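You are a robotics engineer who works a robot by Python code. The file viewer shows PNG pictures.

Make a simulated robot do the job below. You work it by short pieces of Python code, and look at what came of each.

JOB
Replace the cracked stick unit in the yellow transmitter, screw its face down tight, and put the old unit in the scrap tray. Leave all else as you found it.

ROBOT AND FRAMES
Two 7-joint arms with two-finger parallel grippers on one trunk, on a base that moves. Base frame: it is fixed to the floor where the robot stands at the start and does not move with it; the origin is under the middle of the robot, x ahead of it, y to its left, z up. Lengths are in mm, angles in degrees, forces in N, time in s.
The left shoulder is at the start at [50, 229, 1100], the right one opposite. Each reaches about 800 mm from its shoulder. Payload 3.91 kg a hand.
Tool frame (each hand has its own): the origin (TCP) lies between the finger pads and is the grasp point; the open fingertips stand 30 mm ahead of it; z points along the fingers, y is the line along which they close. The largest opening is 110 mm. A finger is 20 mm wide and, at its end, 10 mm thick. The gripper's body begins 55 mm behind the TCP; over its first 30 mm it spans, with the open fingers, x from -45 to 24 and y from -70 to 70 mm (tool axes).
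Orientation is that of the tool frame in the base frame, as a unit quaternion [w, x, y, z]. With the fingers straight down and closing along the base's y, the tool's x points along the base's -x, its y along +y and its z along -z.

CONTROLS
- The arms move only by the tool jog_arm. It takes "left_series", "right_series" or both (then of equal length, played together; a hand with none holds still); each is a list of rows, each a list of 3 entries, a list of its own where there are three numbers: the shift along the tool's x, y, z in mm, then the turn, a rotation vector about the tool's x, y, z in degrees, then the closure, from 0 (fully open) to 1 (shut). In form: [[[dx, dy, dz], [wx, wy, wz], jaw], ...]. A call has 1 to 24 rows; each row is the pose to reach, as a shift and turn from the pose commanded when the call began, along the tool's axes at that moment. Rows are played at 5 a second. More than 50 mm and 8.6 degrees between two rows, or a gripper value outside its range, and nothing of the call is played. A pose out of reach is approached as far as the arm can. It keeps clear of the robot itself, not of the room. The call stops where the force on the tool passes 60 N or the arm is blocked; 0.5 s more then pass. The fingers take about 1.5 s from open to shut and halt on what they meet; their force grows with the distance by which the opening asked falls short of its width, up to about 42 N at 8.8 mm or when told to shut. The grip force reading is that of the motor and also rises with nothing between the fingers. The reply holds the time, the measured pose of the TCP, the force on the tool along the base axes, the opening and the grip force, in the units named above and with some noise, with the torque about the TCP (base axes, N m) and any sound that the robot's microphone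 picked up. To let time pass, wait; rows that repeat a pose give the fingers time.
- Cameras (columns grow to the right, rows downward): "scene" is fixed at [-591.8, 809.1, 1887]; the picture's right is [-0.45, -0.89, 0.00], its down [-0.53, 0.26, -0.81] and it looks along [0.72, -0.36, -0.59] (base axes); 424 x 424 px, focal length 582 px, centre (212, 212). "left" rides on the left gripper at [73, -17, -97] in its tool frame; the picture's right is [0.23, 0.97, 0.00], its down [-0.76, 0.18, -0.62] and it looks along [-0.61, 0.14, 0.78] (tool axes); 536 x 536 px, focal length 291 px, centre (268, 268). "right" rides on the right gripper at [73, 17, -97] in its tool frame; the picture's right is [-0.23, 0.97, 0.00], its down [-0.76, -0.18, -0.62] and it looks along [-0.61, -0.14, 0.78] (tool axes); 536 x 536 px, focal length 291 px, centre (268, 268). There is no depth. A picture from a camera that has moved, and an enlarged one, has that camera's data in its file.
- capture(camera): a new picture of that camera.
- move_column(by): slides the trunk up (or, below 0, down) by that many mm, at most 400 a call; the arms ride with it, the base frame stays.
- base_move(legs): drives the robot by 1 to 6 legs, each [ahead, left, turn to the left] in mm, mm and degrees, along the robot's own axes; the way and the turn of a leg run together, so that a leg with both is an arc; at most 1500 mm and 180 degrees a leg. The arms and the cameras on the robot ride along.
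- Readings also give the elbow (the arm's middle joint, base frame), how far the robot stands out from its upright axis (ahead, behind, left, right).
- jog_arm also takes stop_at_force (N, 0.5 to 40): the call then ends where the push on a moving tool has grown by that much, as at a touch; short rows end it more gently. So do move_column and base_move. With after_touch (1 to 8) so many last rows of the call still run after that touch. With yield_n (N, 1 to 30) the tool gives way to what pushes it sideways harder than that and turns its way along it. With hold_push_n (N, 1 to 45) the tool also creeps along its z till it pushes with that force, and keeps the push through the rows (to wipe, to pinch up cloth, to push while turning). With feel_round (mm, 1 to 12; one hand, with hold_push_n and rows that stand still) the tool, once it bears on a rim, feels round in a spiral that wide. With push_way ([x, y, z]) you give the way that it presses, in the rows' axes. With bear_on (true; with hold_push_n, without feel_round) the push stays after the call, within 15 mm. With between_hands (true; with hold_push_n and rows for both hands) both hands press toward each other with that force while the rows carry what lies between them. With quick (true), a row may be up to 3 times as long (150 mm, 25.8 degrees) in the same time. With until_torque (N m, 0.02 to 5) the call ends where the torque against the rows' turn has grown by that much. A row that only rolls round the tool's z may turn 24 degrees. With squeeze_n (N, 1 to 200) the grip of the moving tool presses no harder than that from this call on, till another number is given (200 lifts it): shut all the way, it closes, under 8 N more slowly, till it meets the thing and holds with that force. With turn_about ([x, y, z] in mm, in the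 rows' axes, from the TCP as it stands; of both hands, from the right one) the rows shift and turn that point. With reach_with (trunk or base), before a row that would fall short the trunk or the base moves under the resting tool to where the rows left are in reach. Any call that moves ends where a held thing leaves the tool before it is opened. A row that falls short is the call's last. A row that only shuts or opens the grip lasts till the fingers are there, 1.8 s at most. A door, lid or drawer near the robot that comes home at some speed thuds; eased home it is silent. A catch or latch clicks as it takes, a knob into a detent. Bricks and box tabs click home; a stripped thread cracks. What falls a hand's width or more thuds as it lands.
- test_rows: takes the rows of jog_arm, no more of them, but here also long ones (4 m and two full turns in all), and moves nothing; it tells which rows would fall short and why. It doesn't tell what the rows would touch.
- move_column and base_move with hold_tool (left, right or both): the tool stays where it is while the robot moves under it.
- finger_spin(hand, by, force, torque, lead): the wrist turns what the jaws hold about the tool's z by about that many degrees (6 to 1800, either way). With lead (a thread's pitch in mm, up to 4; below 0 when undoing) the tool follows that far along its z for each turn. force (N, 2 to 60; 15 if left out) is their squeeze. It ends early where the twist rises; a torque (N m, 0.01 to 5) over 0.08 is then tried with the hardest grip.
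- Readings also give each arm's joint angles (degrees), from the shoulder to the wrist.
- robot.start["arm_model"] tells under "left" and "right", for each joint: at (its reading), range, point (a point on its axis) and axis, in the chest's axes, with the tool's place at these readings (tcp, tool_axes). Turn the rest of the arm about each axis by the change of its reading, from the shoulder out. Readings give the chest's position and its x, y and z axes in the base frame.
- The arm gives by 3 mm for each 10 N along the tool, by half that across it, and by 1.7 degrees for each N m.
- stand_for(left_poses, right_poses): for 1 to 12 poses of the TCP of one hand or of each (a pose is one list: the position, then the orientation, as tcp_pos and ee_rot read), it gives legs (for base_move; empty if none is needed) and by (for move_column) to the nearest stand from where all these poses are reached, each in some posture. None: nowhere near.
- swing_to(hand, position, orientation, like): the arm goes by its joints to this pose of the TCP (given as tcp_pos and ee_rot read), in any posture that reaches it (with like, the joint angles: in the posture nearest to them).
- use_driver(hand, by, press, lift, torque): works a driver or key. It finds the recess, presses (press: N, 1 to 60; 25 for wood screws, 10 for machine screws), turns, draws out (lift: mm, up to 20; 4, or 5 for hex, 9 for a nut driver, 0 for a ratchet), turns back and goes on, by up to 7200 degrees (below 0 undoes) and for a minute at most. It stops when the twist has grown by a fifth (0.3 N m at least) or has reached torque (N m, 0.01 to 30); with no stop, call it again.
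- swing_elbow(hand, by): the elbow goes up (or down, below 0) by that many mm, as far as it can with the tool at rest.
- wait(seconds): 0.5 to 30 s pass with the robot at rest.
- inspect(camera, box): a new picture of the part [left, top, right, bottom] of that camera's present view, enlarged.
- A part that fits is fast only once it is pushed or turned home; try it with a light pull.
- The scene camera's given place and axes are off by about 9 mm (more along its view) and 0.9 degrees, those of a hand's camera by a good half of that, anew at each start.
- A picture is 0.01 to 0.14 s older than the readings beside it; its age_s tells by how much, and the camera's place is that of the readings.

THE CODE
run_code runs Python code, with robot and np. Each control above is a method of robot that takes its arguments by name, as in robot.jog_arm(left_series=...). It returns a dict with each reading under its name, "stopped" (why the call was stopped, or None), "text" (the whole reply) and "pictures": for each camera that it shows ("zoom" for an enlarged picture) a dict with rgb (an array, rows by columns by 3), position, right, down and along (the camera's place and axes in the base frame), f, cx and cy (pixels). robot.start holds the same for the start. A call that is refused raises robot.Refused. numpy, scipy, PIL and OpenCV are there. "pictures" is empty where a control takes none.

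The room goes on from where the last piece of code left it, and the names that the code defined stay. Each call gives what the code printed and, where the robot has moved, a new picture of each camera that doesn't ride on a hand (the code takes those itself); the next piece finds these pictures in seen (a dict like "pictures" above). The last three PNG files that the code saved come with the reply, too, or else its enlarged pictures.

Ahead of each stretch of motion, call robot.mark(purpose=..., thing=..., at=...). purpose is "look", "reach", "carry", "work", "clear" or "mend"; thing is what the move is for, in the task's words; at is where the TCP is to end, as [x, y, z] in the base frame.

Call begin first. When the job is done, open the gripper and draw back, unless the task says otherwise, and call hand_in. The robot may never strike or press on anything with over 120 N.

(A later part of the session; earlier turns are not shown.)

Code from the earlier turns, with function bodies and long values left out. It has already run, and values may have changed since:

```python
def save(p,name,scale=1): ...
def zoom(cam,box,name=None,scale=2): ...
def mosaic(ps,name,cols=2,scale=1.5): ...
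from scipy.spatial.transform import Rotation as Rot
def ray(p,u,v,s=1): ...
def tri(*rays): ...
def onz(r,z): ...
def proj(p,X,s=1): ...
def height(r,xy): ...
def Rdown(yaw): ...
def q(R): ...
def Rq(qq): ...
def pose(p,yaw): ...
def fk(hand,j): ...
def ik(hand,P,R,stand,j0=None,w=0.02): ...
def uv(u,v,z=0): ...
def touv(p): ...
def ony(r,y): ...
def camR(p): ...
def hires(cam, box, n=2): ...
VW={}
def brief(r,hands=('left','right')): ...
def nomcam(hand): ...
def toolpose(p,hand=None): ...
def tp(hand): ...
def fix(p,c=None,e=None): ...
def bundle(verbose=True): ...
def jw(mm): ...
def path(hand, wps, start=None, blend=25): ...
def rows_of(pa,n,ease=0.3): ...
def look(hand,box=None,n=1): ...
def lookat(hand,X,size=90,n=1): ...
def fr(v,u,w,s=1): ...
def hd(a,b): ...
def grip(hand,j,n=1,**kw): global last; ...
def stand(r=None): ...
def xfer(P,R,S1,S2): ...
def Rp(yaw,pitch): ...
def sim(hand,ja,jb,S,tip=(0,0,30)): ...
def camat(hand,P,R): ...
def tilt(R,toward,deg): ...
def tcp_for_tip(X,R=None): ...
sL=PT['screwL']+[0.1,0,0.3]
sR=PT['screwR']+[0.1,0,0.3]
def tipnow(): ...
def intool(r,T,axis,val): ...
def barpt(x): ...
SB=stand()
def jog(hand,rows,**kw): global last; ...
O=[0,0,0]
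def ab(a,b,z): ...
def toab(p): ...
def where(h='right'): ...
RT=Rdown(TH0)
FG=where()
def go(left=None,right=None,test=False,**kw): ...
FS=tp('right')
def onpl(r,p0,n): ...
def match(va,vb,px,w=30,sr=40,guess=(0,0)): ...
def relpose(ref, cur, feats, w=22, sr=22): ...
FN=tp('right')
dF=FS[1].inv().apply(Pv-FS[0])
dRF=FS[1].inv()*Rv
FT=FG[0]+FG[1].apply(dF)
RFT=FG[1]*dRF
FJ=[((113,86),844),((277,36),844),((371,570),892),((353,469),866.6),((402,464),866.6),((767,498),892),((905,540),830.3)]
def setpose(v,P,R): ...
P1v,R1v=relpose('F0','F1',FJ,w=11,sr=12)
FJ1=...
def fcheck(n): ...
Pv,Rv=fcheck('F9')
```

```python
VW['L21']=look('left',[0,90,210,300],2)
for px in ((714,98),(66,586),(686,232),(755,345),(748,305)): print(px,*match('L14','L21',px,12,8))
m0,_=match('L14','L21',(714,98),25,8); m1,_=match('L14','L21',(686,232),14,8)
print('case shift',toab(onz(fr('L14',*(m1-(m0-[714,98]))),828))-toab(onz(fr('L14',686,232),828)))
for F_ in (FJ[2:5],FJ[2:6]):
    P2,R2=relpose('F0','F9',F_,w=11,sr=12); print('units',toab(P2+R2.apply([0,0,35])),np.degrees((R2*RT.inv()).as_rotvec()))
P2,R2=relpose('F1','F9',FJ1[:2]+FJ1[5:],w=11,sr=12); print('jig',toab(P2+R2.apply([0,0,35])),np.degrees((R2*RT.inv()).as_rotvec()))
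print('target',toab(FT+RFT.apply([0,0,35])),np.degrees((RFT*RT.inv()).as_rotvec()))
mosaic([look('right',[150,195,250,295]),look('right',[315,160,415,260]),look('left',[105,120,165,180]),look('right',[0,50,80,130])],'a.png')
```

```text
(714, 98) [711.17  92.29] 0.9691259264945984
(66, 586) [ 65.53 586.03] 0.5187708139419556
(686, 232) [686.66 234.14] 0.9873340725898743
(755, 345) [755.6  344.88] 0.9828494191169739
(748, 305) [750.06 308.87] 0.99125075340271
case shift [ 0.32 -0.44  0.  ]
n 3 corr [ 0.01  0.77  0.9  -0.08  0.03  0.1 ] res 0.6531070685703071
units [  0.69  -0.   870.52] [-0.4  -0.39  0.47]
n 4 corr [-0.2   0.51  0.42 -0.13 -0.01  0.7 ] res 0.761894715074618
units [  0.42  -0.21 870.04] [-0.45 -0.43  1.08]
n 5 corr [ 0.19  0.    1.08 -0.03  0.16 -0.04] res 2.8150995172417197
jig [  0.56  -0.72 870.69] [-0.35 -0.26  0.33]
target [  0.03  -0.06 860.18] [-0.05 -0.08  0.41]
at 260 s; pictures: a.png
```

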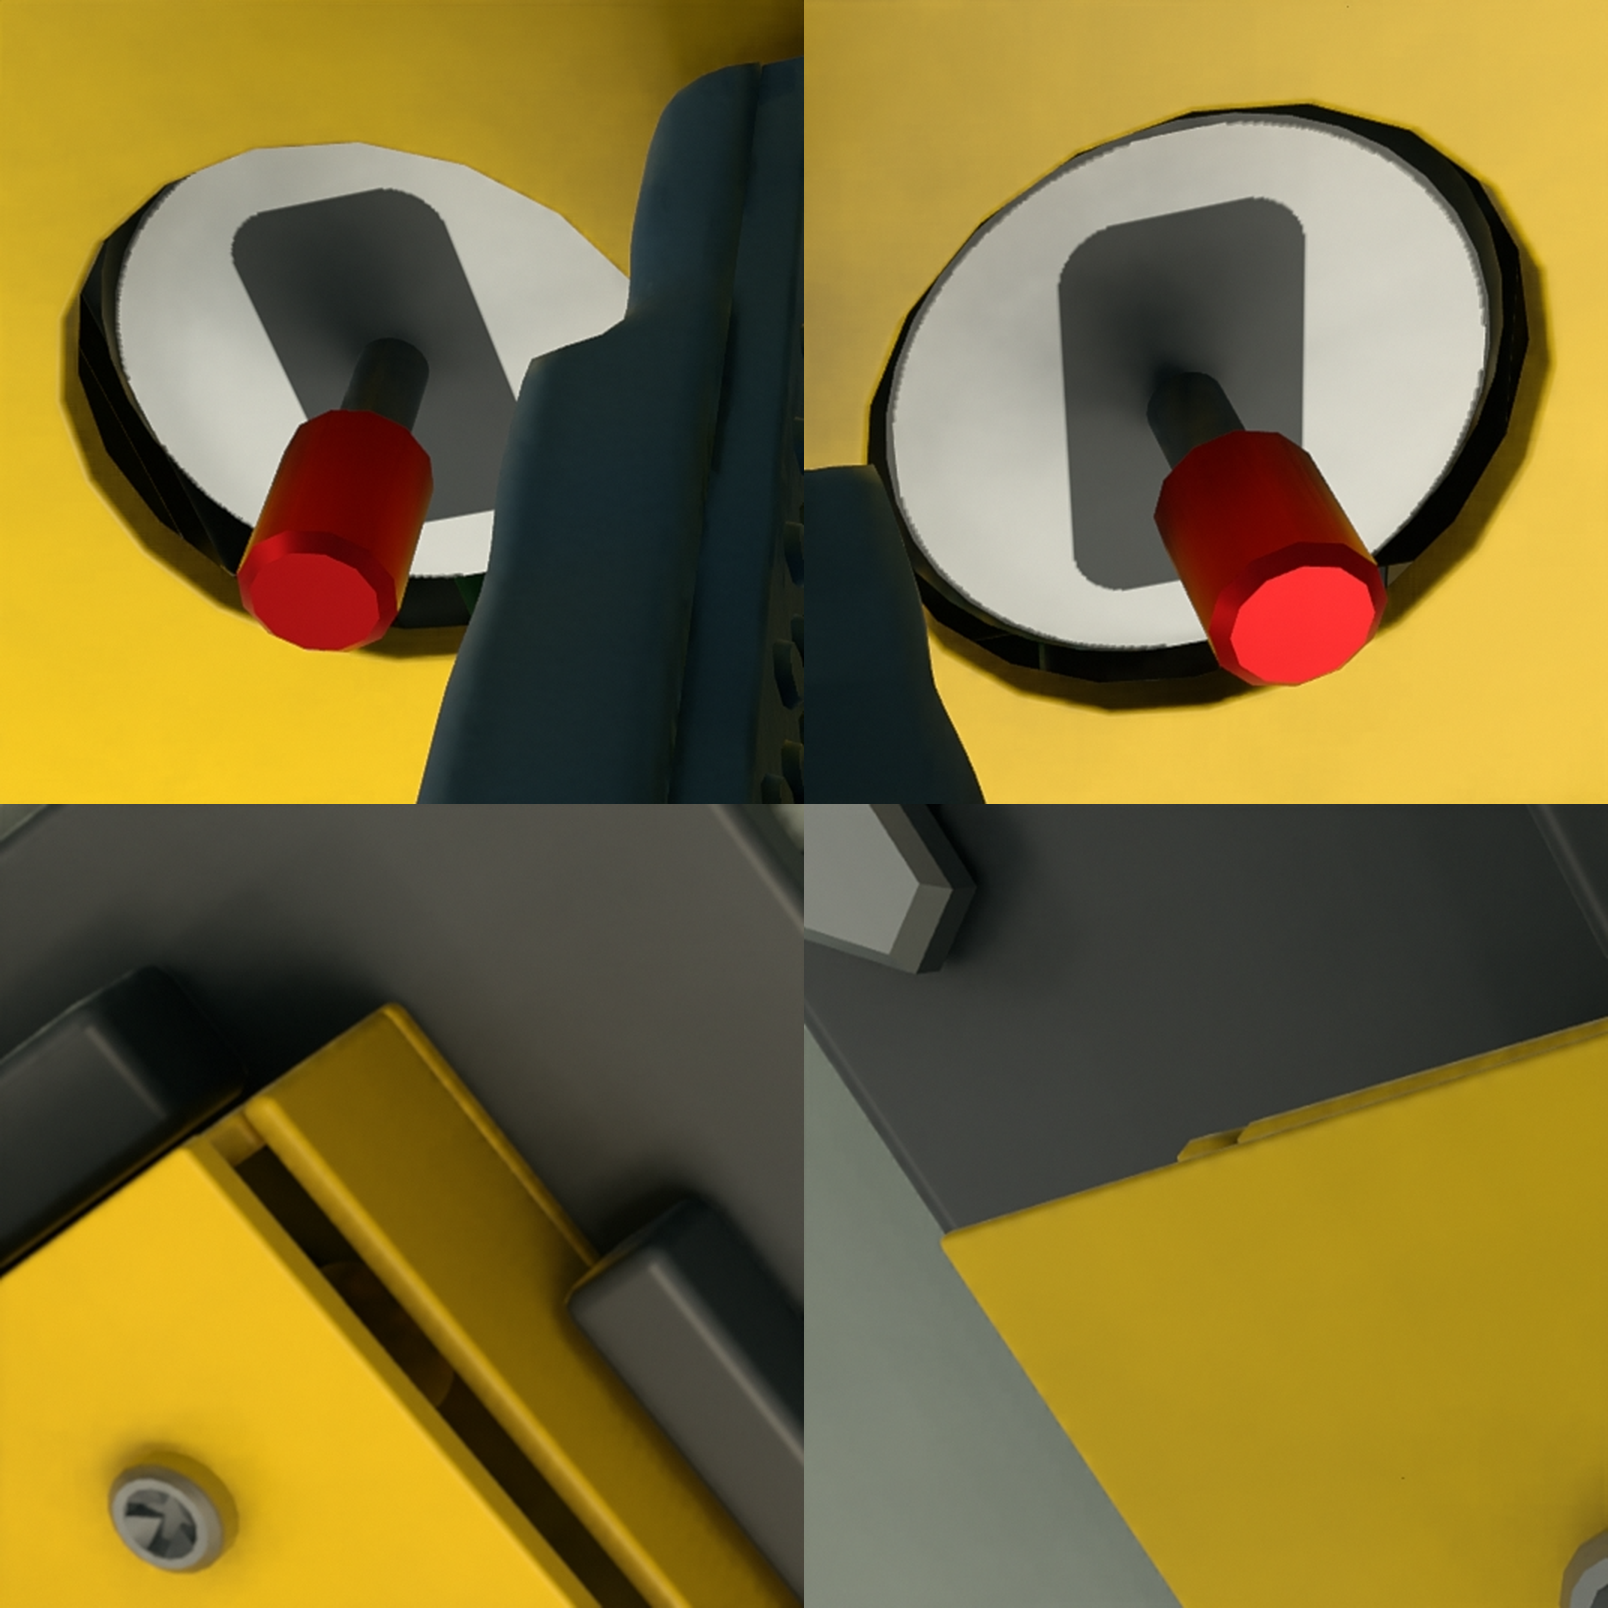

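```python
jog('right',[([0.3,0.1,z],O,1.0) for z in np.arange(1,13.1,1)],stop_at_force=5)
VW['F10']=look('right',[0,0,536,536],2); save(VW['F10'],'a.png')
P2,R2=relpose('F0','F10',FJ[2:6],w=11,sr=12); print('units',toab(P2+R2.apply([0,0,35])),np.degrees((R2*RT.inv()).as_rotvec()))
P2,R2=relpose('F0','F10',FJ,w=11,sr=12); print('all',toab(P2+R2.apply([0,0,35])),np.degrees((R2*RT.inv()).as_rotvec()))
mosaic([lookat('right',sR+[0,0,5],70),lookat('right',sL+[0,0,5],70),lookat('left',sR+[0,0,5],60),look('left',[100,135,160,195])],'b.png')
```

```text
stopped: stopped in row 13 (right hand): the force on the tool changed by as much as was asked; the commanded pose now lies on the row's line, as far along as the tool got t 262.8
right pos [498.7, 492.4, 894.9] F [-0.6, -1.1, 0.3] T [0.1, -0.03, 0.0] gap 14.9 gf 42.2 j [92.4, 21.8, -107.7, 103.8, -91.9, 73.2, -92.9] el [556.3, 213.1, 1171.4]
  > right joints allow a turn about the tool's z of: [260.0, -80.0]
  > stopped in row 13 (right hand): the force on the tool changed by as much as was asked; the commanded pose now lies on the row's line, as far along as the tool got
n 4 corr [ 0.85  0.84 -0.29 -0.06 -0.06  0.44] res 0.4895415947293031
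units [  0.01   0.67 860.31] [-0.17 -0.07  0.79]
n 7 corr [ 0.91  1.   -0.3  -0.31 -0.15  0.15] res 1.8278322259012612
all [  0.12   0.63 860.29] [-0.42 -0.15  0.49]
at 263 s; pictures: scene, a.png, b.png
```

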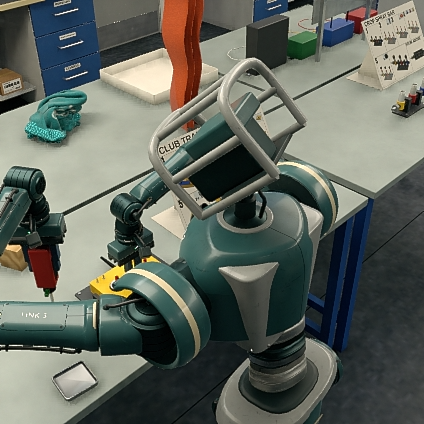

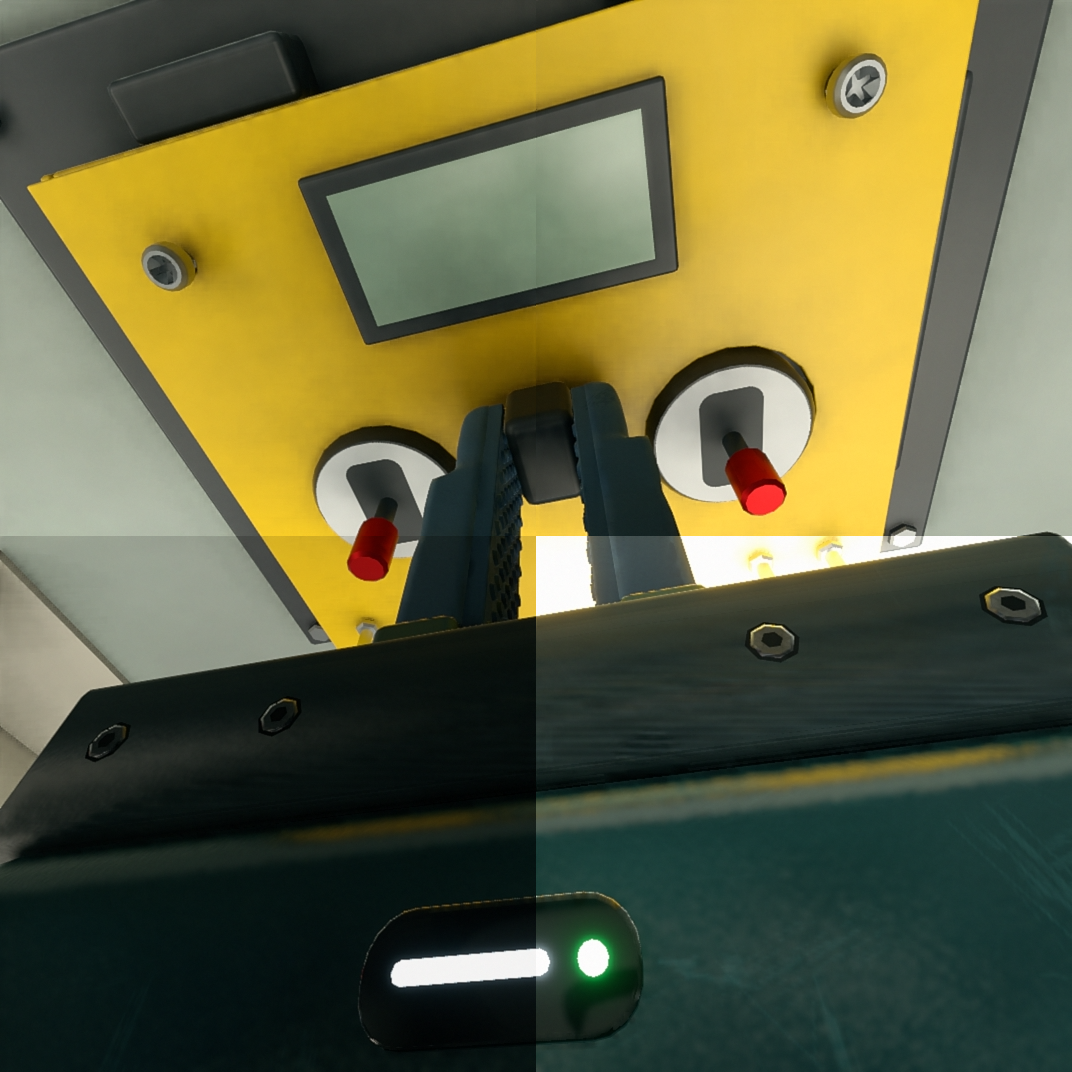

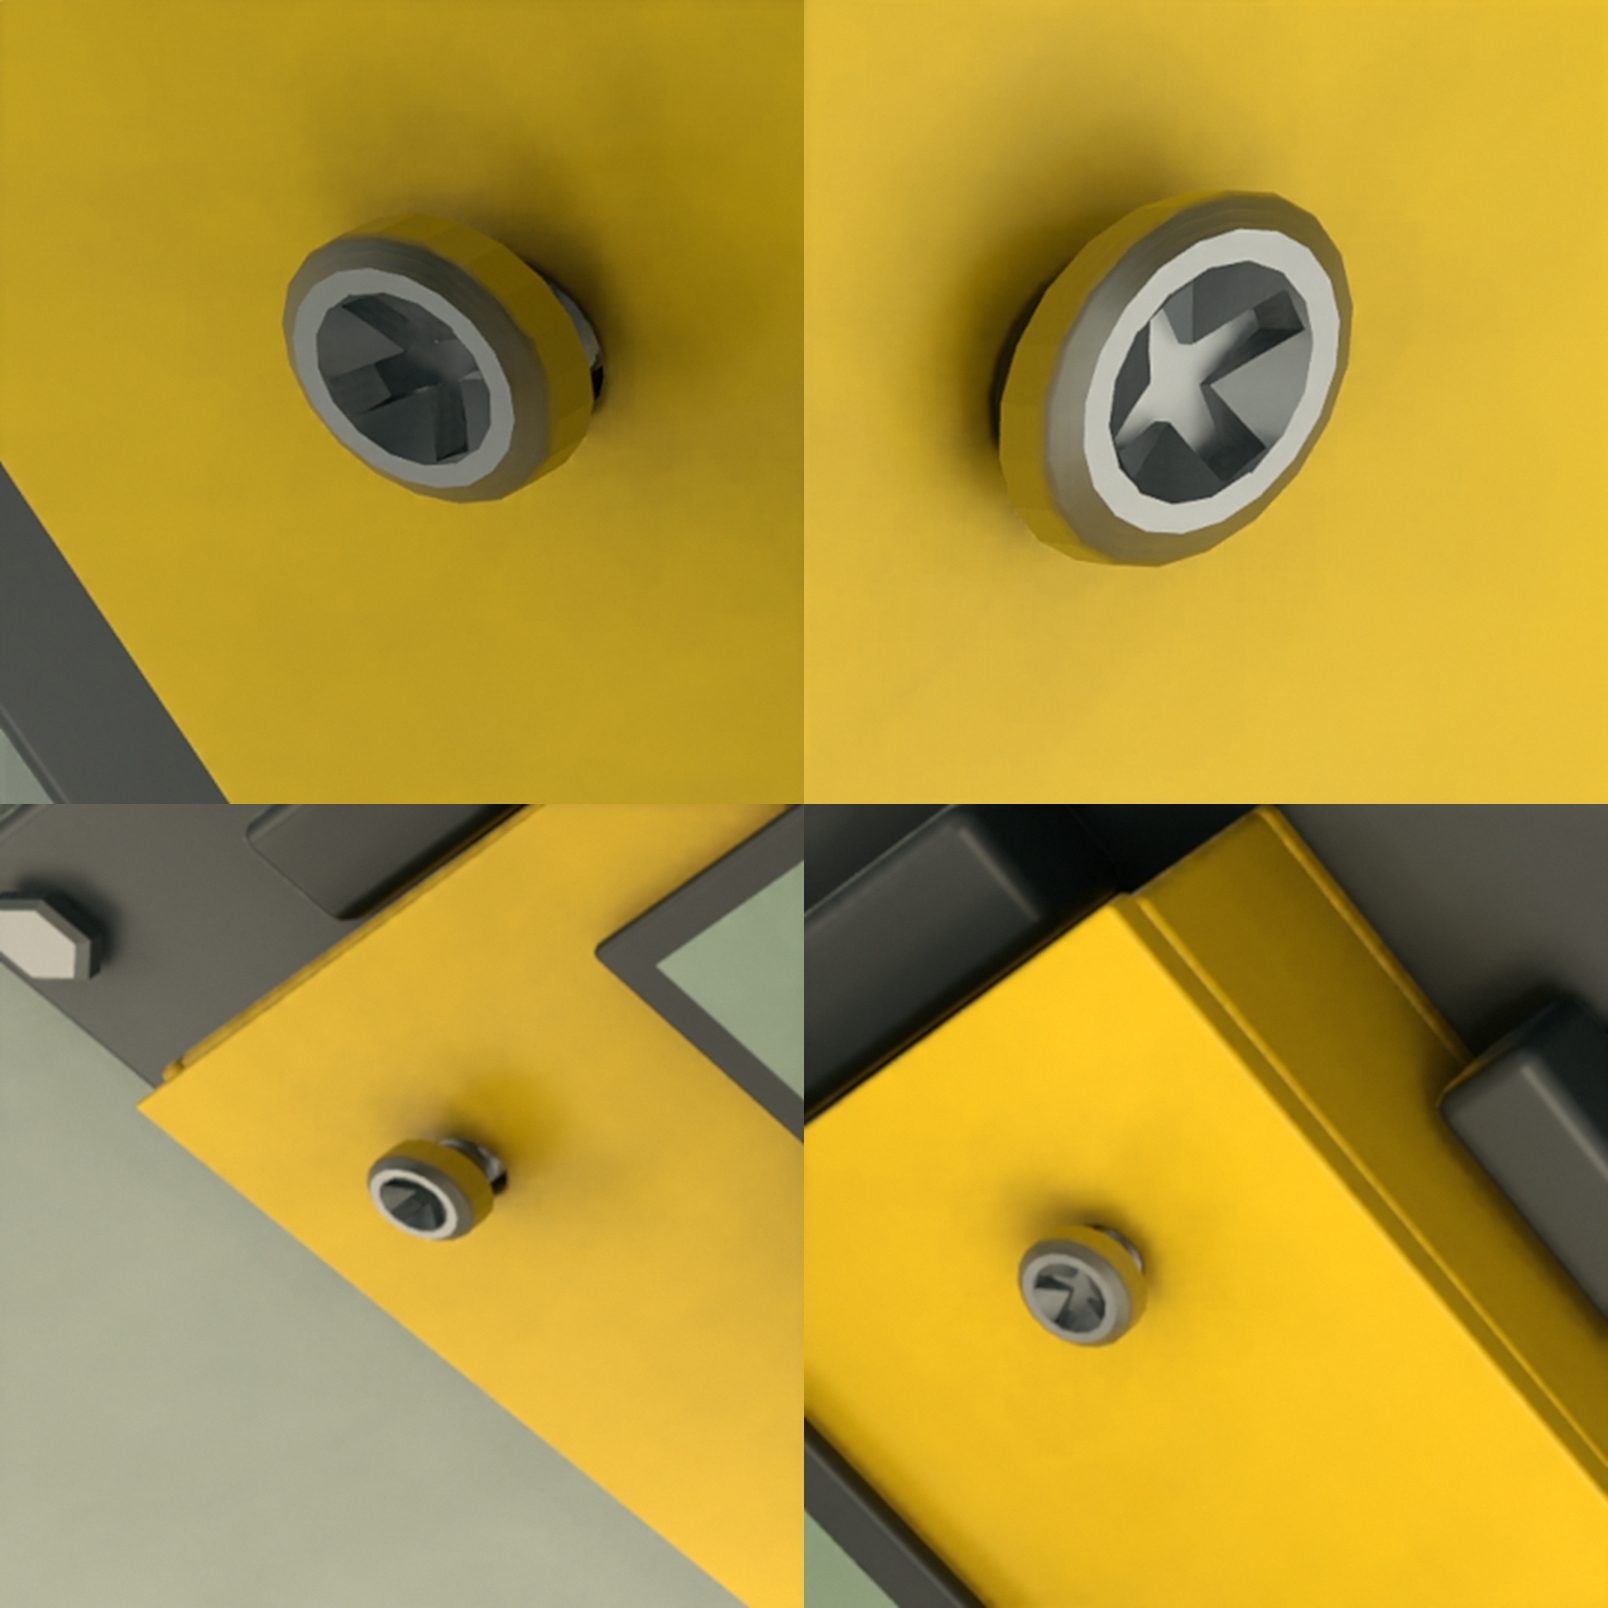

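```python
VW['E1']=look('right',[0,60,60,120]);VW['E2']=look('right',[230,0,290,60]);VW['E3']=look('right',[150,195,250,295]);VW['E4']=look('right',[315,160,415,260])
mosaic([VW[k] for k in ('E1','E2','E3','E4')],'a.png')
```

```text
at 263 s; pictures: a.png
```

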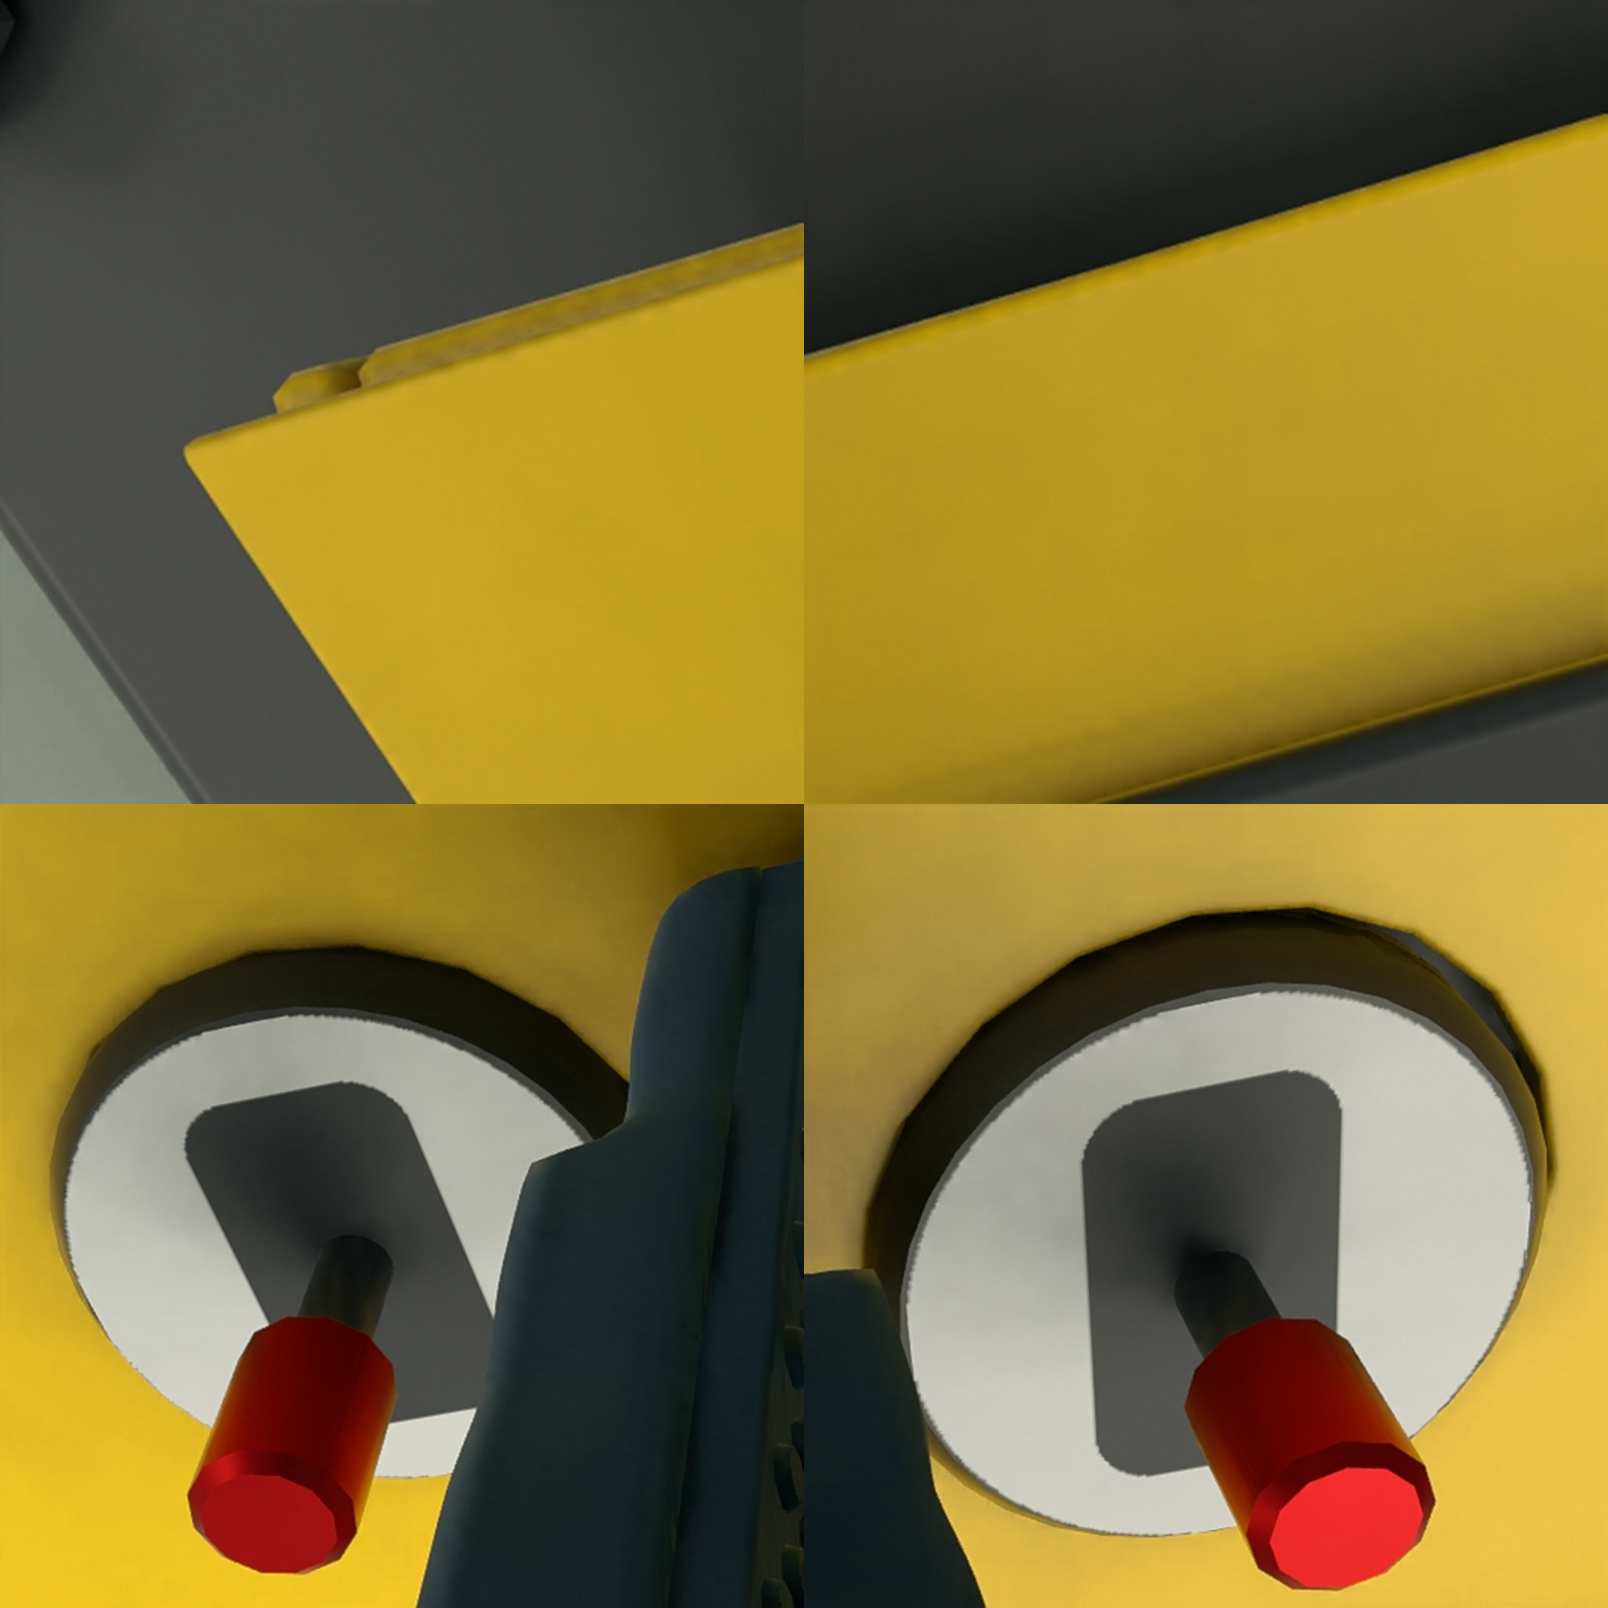

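```python
T=toolpose(VW['E1'])
def it(v,u,w,z): return intool(fr(v,u,w,1.5),T,2,z)
print('face edge',it('E1',196,438,35.3),it('E1',803,256,35.3),it('E2',1,356,35.3),it('E2',803,113,35.3))
print('case edge',it('E1',292,373,38.8),it('E1',803,222,38.8),it('E2',1,353,38.8))
print('face side',it('E1',184,455,35.3),'case side',it('E1',273,399,38.8))
TF0=toolpose(VW['F0'])
print('screws now',intool(fr('F10',162,269.5),T,2,25.3),intool(fr('F10',862.5,86),T,2,25.3))
print('screws then',intool(fr('F0',166,271.5),TF0,2,24.7),intool(fr('F0',865.5,90),TF0,2,24.7))
```

```text
face edge [ 74.56 -89.3   35.3 ] [ 74.43 -68.72  35.3 ] [74.41  0.74 35.3 ] [74.32 22.46 35.3 ]
case edge [ 75.49 -87.83  38.8 ] [ 75.32 -70.26  38.8 ] [74.62  0.45 38.8 ]
face side [ 74.26 -89.98  35.3 ] case side [ 75.05 -88.9   38.8 ]
screws now [ 55.66 -66.93  25.3 ] [54.26 67.14 25.3 ]
screws then [ 55.21 -66.    24.7 ] [53.65 67.44 24.7 ]
at 263 s; pictures: none, as the robot has not moved
```

```python
jog('right',[([0.1,-0.1,-0.2],[0,0,0.28],1.0),([0.2,-0.2,-0.2],[0,0,0.55],1.0),([0.2,-0.2,0],[0,0,0.55],1.0)])
VW['F11']=look('right',[0,0,536,536],2); save(VW['F11'],'b.png')
P2,R2=relpose('F0','F11',FJ[2:6],w=11,sr=12); print('units',toab(P2+R2.apply([0,0,35])),np.degrees((R2*RT.inv()).as_rotvec()))
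VW['E1']=look('right',[0,60,60,120])
mosaic([VW['E1'],lookat('right',sR+[0,0,5],70),lookat('left',sR+[0,0,5],60),look('left',[100,135,160,195])],'a.png')
```

```text
stopped: None t 263.8
right pos [499.5, 491.4, 895.8] F [-0.1, 0.2, -1.0] T [0.05, -0.03, 0.01] gap 14.9 gf 41.8 j [92.4, 21.9, -107.7, 104.0, -92.0, 73.2, -92.5] el [554.4, 209.6, 1171.8]
  > right joints allow a turn about the tool's z of: [260.0, -80.0]
n 4 corr [ 0.71 -0.73 -0.81 -0.07 -0.05  0.39] res 0.24074866115574878
units [  0.17  -0.42 860.24] [-0.14 -0.09  0.26]
at 264 s; pictures: scene, b.png, a.png
```

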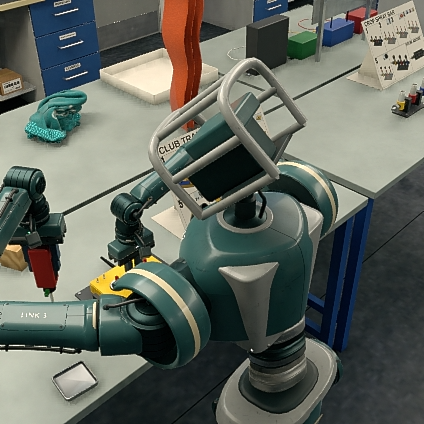

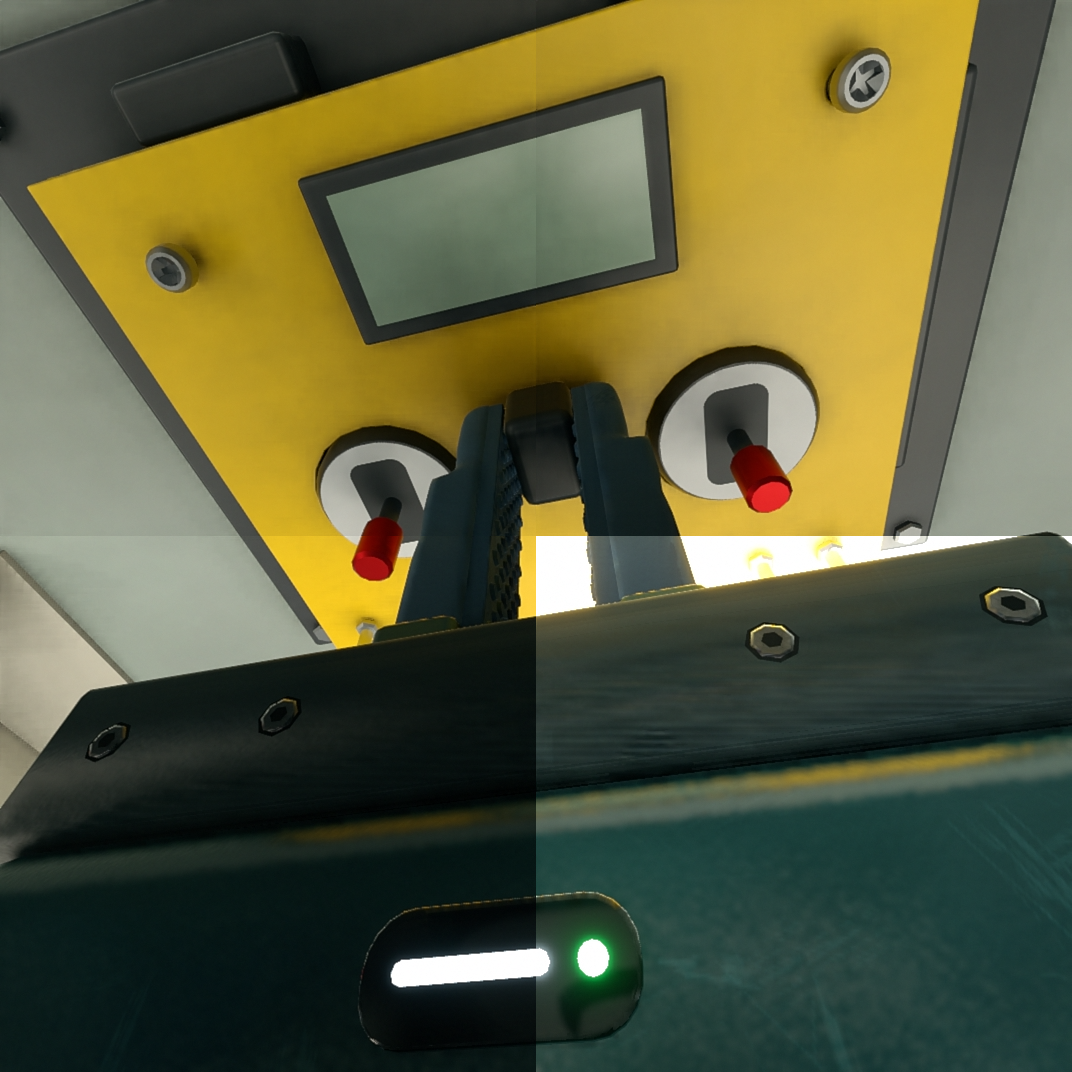

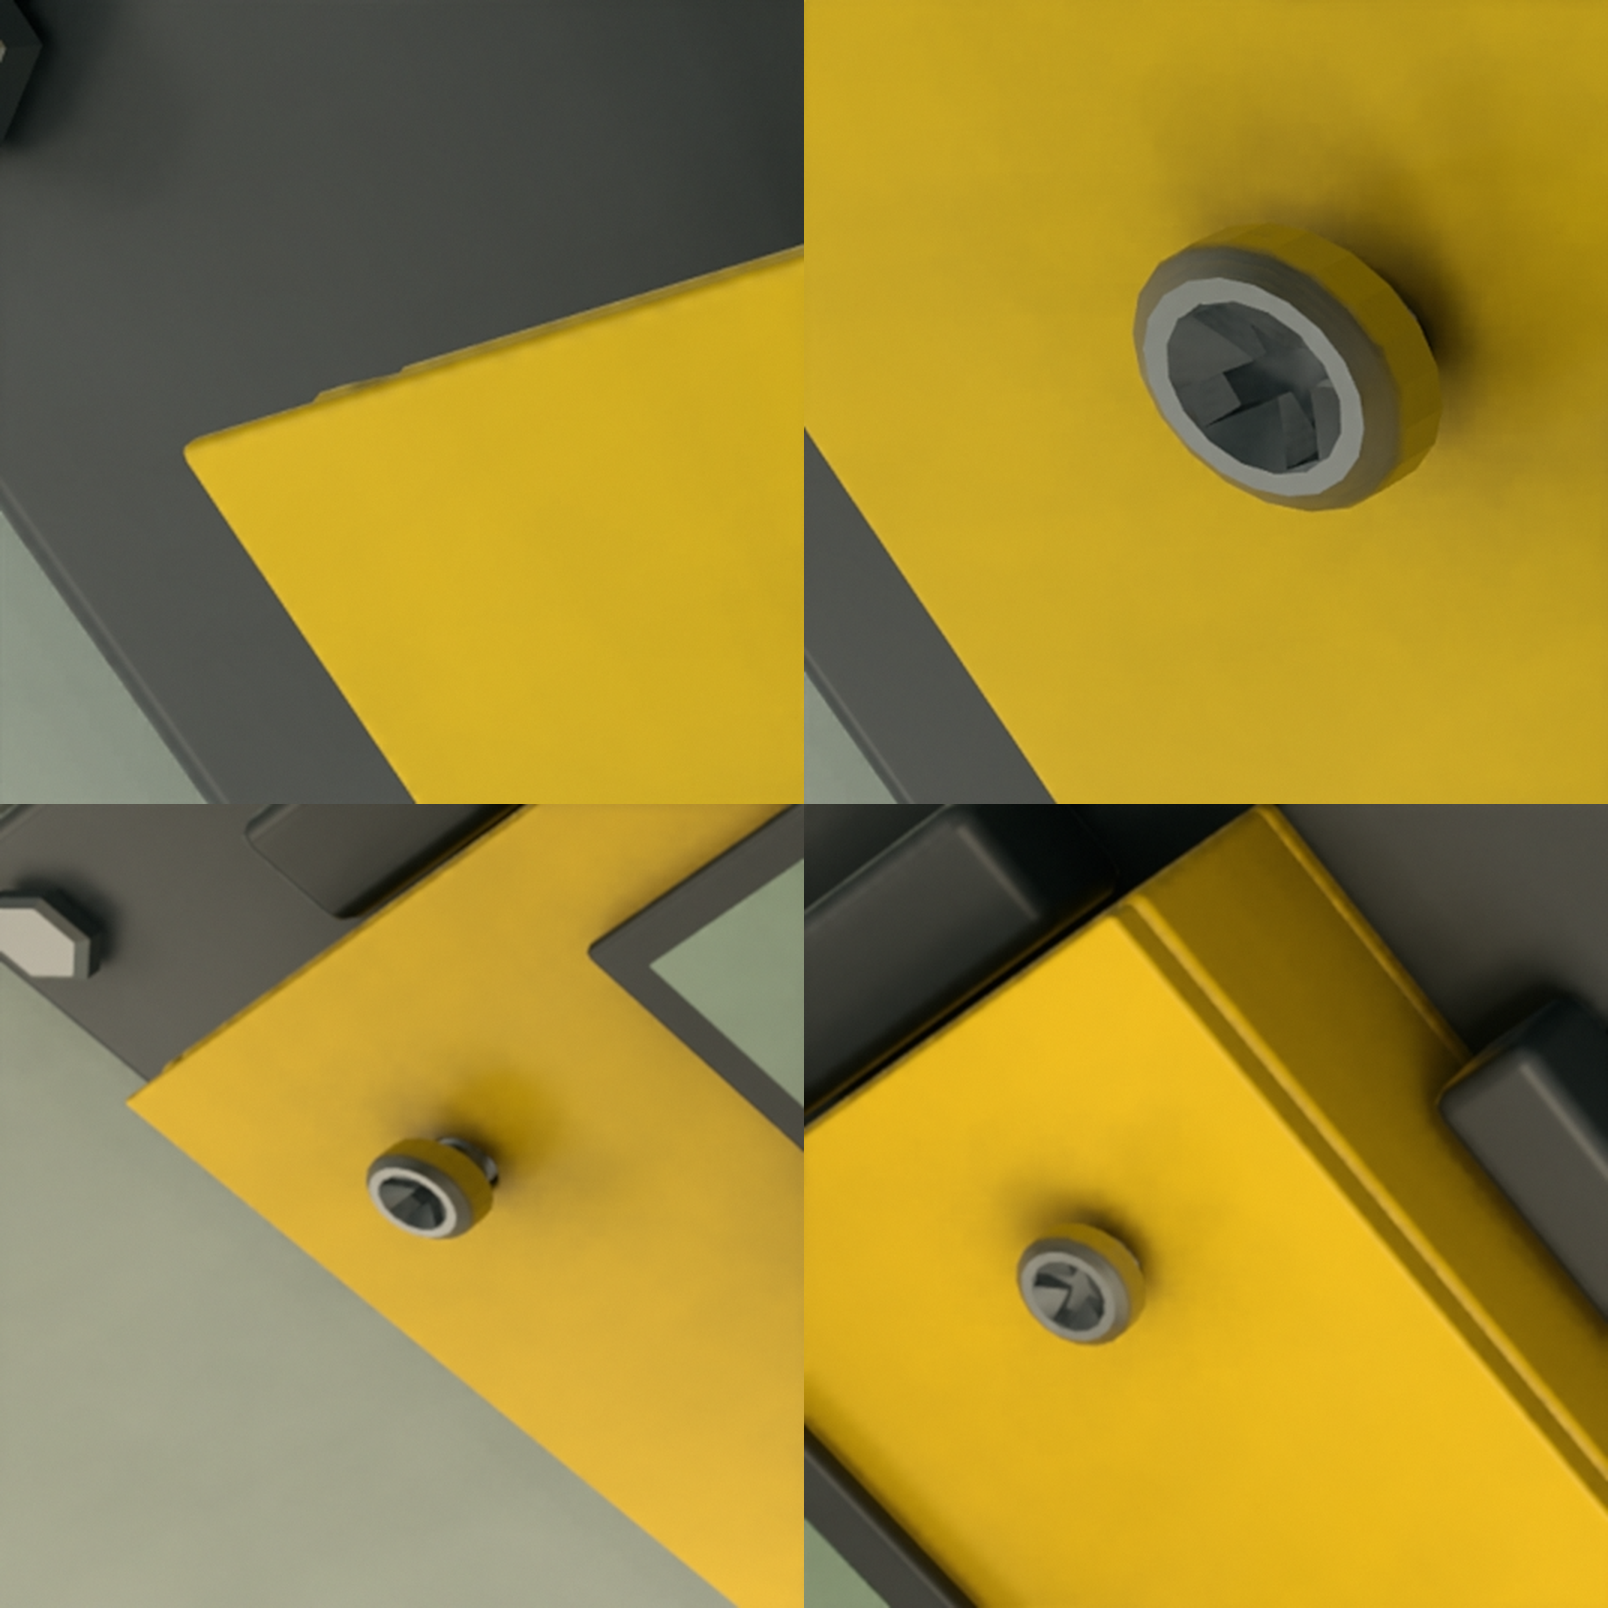

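```python
def tl(v,u,w,z,s=1): return intool(fr(v,u,w,s),toolpose(VW[v]),2,z)
print('hanging',tl('F9',174,265.5,31.1),tl('F9',851,82,31.1))
print('hanging6',tl('F6',174,263,31.1),tl('F6',852,82,31.1))
print('F10',tl('F10',162,269.5,25.7),tl('F10',862.5,86,25.7))
print('F11',tl('F11',167,271,25.7),tl('F11',866,80.5,25.7))
l=[tl('F11',*px,31.4) for px in ((641,108.5),(326.5,196),(654.5,260),(378,325.5))]; print(np.array(l))
c=np.mean(l,0); ang=np.arctan2(l[0][0]+l[2][0]-l[1][0]-l[3][0],l[0][1]+l[2][1]-l[1][1]-l[3][1]); print(c,np.degrees(ang))
print('holes from lcd',c+[8.15-68*ang,-67.85,0],c+[8.05+68*ang,67.7,0])
print('case',tl('E1',322,392,38.8,1.5),tl('E1',803,243,38.8,1.5))
```

```text
hanging [ 55.17 -67.69  31.1 ] [54.65 67.61 31.1 ]
hanging6 [ 55.61 -67.4   31.1 ] [54.61 67.78 31.1 ]
F10 [ 55.62 -67.18  25.7 ] [54.22 67.31 25.7 ]
F11 [ 55.14 -66.38  25.7 ] [54.86 67.81 25.7 ]
[[ 59.35  30.77  31.4 ]
 [ 59.58 -31.11  31.4 ]
 [ 33.11  30.51  31.4 ]
 [ 33.66 -31.17  31.4 ]]
[46.42 -0.25 31.4 ] -0.3612746026046144
holes from lcd [ 55.  -68.1  31.4] [54.05 67.45 31.4 ]
case [ 74.86 -87.31  38.8 ] [ 74.86 -70.61  38.8 ]
at 264 s; pictures: none, as the robot has not moved
```

```python
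jog('right',[([0.2,0.55,0],O,1.0),([0.2,0.55,0.4],O,1.0)])
VW['F12']=look('right',[0,0,536,536],2); save(VW['F12'],'b.png')
for px in ((167,271),(866,80.5)):
    m,v=match('F11','F12',px,16,10); print(tl('F12',*m,26.9),v)
P2,R2=relpose('F0','F12',FJ[2:6],w=11,sr=12); print('units',toab(P2+R2.apply([0,0,35])),np.degrees((R2*RT.inv()).as_rotvec()))
```

```text
stopped: None t 264.4
right pos [498.1, 492.5, 895.6] F [0.9, -0.5, 2.0] T [0.14, 0.21, 0.03] gap 14.9 gf 42.0 j [92.5, 21.7, -107.7, 104.0, -92.1, 73.2, -92.1] el [557.7, 212.2, 1171.9]
  > right joints allow a turn about the tool's z of: [260.0, -80.0]
[ 54.53 -67.92  26.9 ] 0.9474999904632568
[54.33 67.55 26.9 ] 0.9812300205230713
n 4 corr [ 1.45  0.89  0.01 -0.15  0.01  0.38] res 0.6851642454100784
units [ -0.18   0.34 860.25] [-0.22 -0.17  0.23]
at 264 s; pictures: scene, b.png
```

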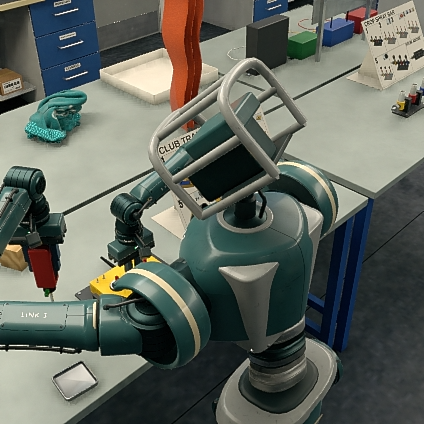

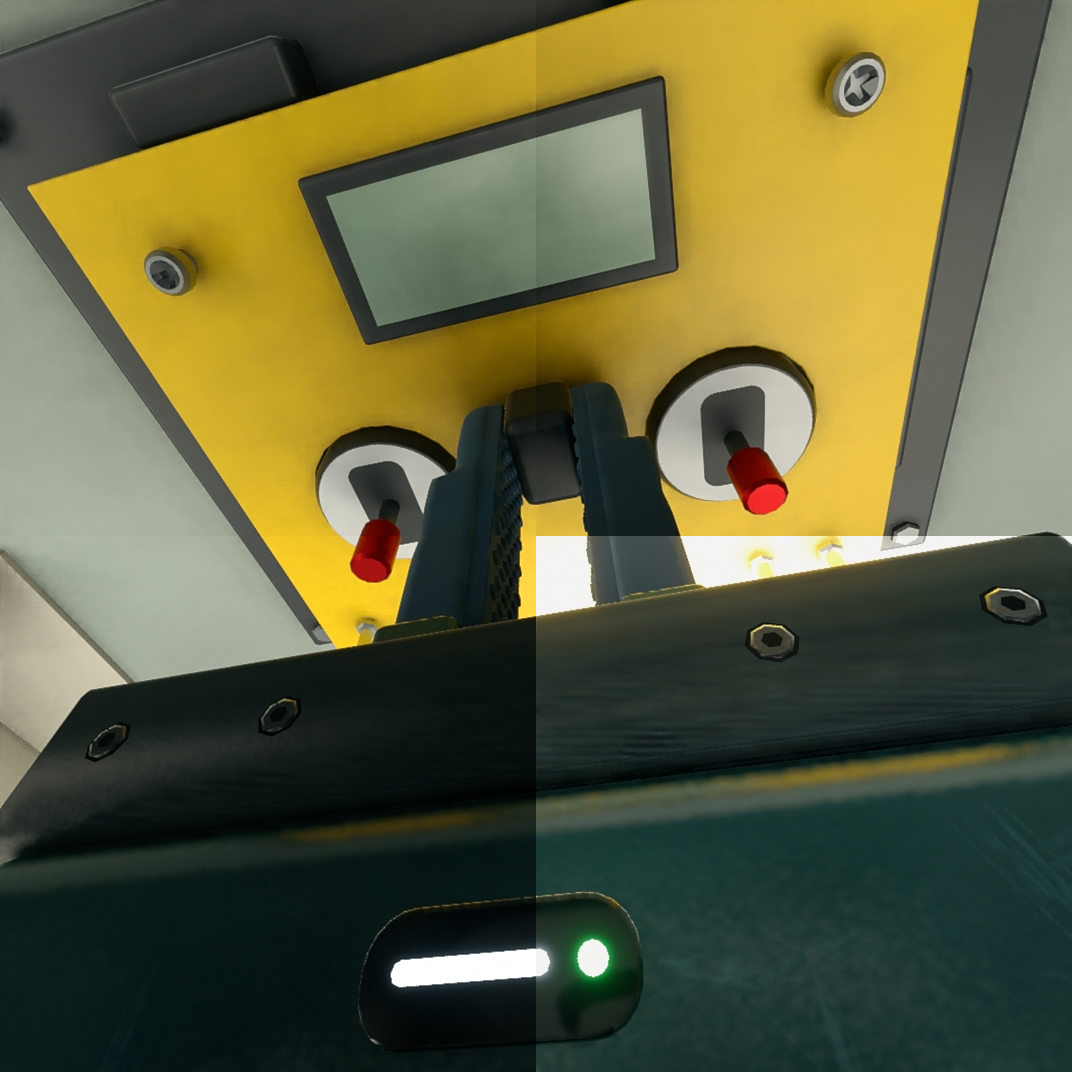

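```python
robot.mark(purpose='clear',thing='face of the transmitter',at=ab(0,0,935).tolist())
grip('right',jw(26))
go(right=[(ab(-0.5,0,936),RT,None)],step=18)
VW['R22']=look('right',[60,0,460,400],3); mosaic([VW['R13'],VW['R22']],'a.png',2,0.6)
RL=Rdown(28); PLb=tcp_for_tip(uv(612,390,905),RL); RR=tilt(Rdown(28),118,80)
Pr=PLb+RL.apply([56,0,80])-RR.apply([0,0,20])
print(touv(Pr),*ik('right',Pr,RR,SB,[55,45,-67,120,-75,35,-131]))
P,R=tp('right')
wl=[(PLb,RL,None)]
wr=[(uv(600,260,975),tilt(Rdown(22),114,30),jw(10)),(Pr-RR.apply([0,0,85]),RR,1.0),(Pr,RR,1.0)]
go(left=wl,right=wr,test=True)
# clearance of the two hands along the way
pa=path('left',wl);pb=path('right',wr)
def boxpts(x,y,z): return np.array([[a,b,c] for a in np.linspace(*x,5) for b in np.linspace(*y,7) for c in np.linspace(*z,7)])
def handpts(s): return np.vstack([boxpts((-45,24),(-70,70),(-125,-55)),boxpts((-45,45),(-45,45),(-230,-125)),boxpts((55,95),(s*17-18,s*17+18),(-130,-80))])
LP=np.vstack([handpts(-1),boxpts((-13,13),(-42,42),(-55,30)),boxpts((-17,22),(-21,21),(-37,71))]); RP=handpts(1)
from scipy.spatial import cKDTree
for ra,rb in zip(rows_of(pa,14),rows_of(pb,14)):
    w=lambda p,r,X:p['P0']+p['R0'].apply(r[0])+(p['R0']*Rot.from_rotvec(np.radians(r[1]))).apply(X)
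    a=w(pa,ra,LP);b=w(pb,rb,RP); print(round(cKDTree(a).query(b)[0].min()),round(b[:,2].min()),end=' | ')
```

```text
stopped: None t 264.9
right pos [498.1, 492.6, 895.4] F [0.2, 0.9, 0.0] T [-0.03, 0.03, 0.0] gap 26.1 gf 0.1 j [92.4, 21.8, -107.7, 104.0, -92.0, 73.2, -92.2] el [557.7, 212.2, 1171.9]
  > left_mean force: [0.16, -0.12, -3.04]
  > right_mean force: [0.24, -0.19, 0.01]
  > right joints allow a turn about the tool's z of: [260.0, -80.0]
stopped: None t 266.1
right pos [500.1, 490.7, 936.2] F [-0.2, -0.5, -0.2] T [0.0, -0.01, 0.0] gap 26.1 gf 0.1 j [96.2, 22.9, -104.5, 105.6, -87.9, 76.9, -92.6] el [555.2, 205.1, 1197.9]
  > right joints allow a turn about the tool's z of: [260.0, -80.0]
[ 563.92  362.27 1009.57] [  42.72   43.93  -61.38  120.78  -65.25   34.6  -146.51] 0.00595139110896509 [ 482.47   63.59 1003.25]
every row is in reach
109 991 | 111 991 | 115 990 | 126 989 | 136 987 | 129 982 | 120 977 | 115 972 | 112 968 | 107 965 | 79 961 | 53 955 | 28 951 | 20 950 |
at 266 s; pictures: scene, a.png
```

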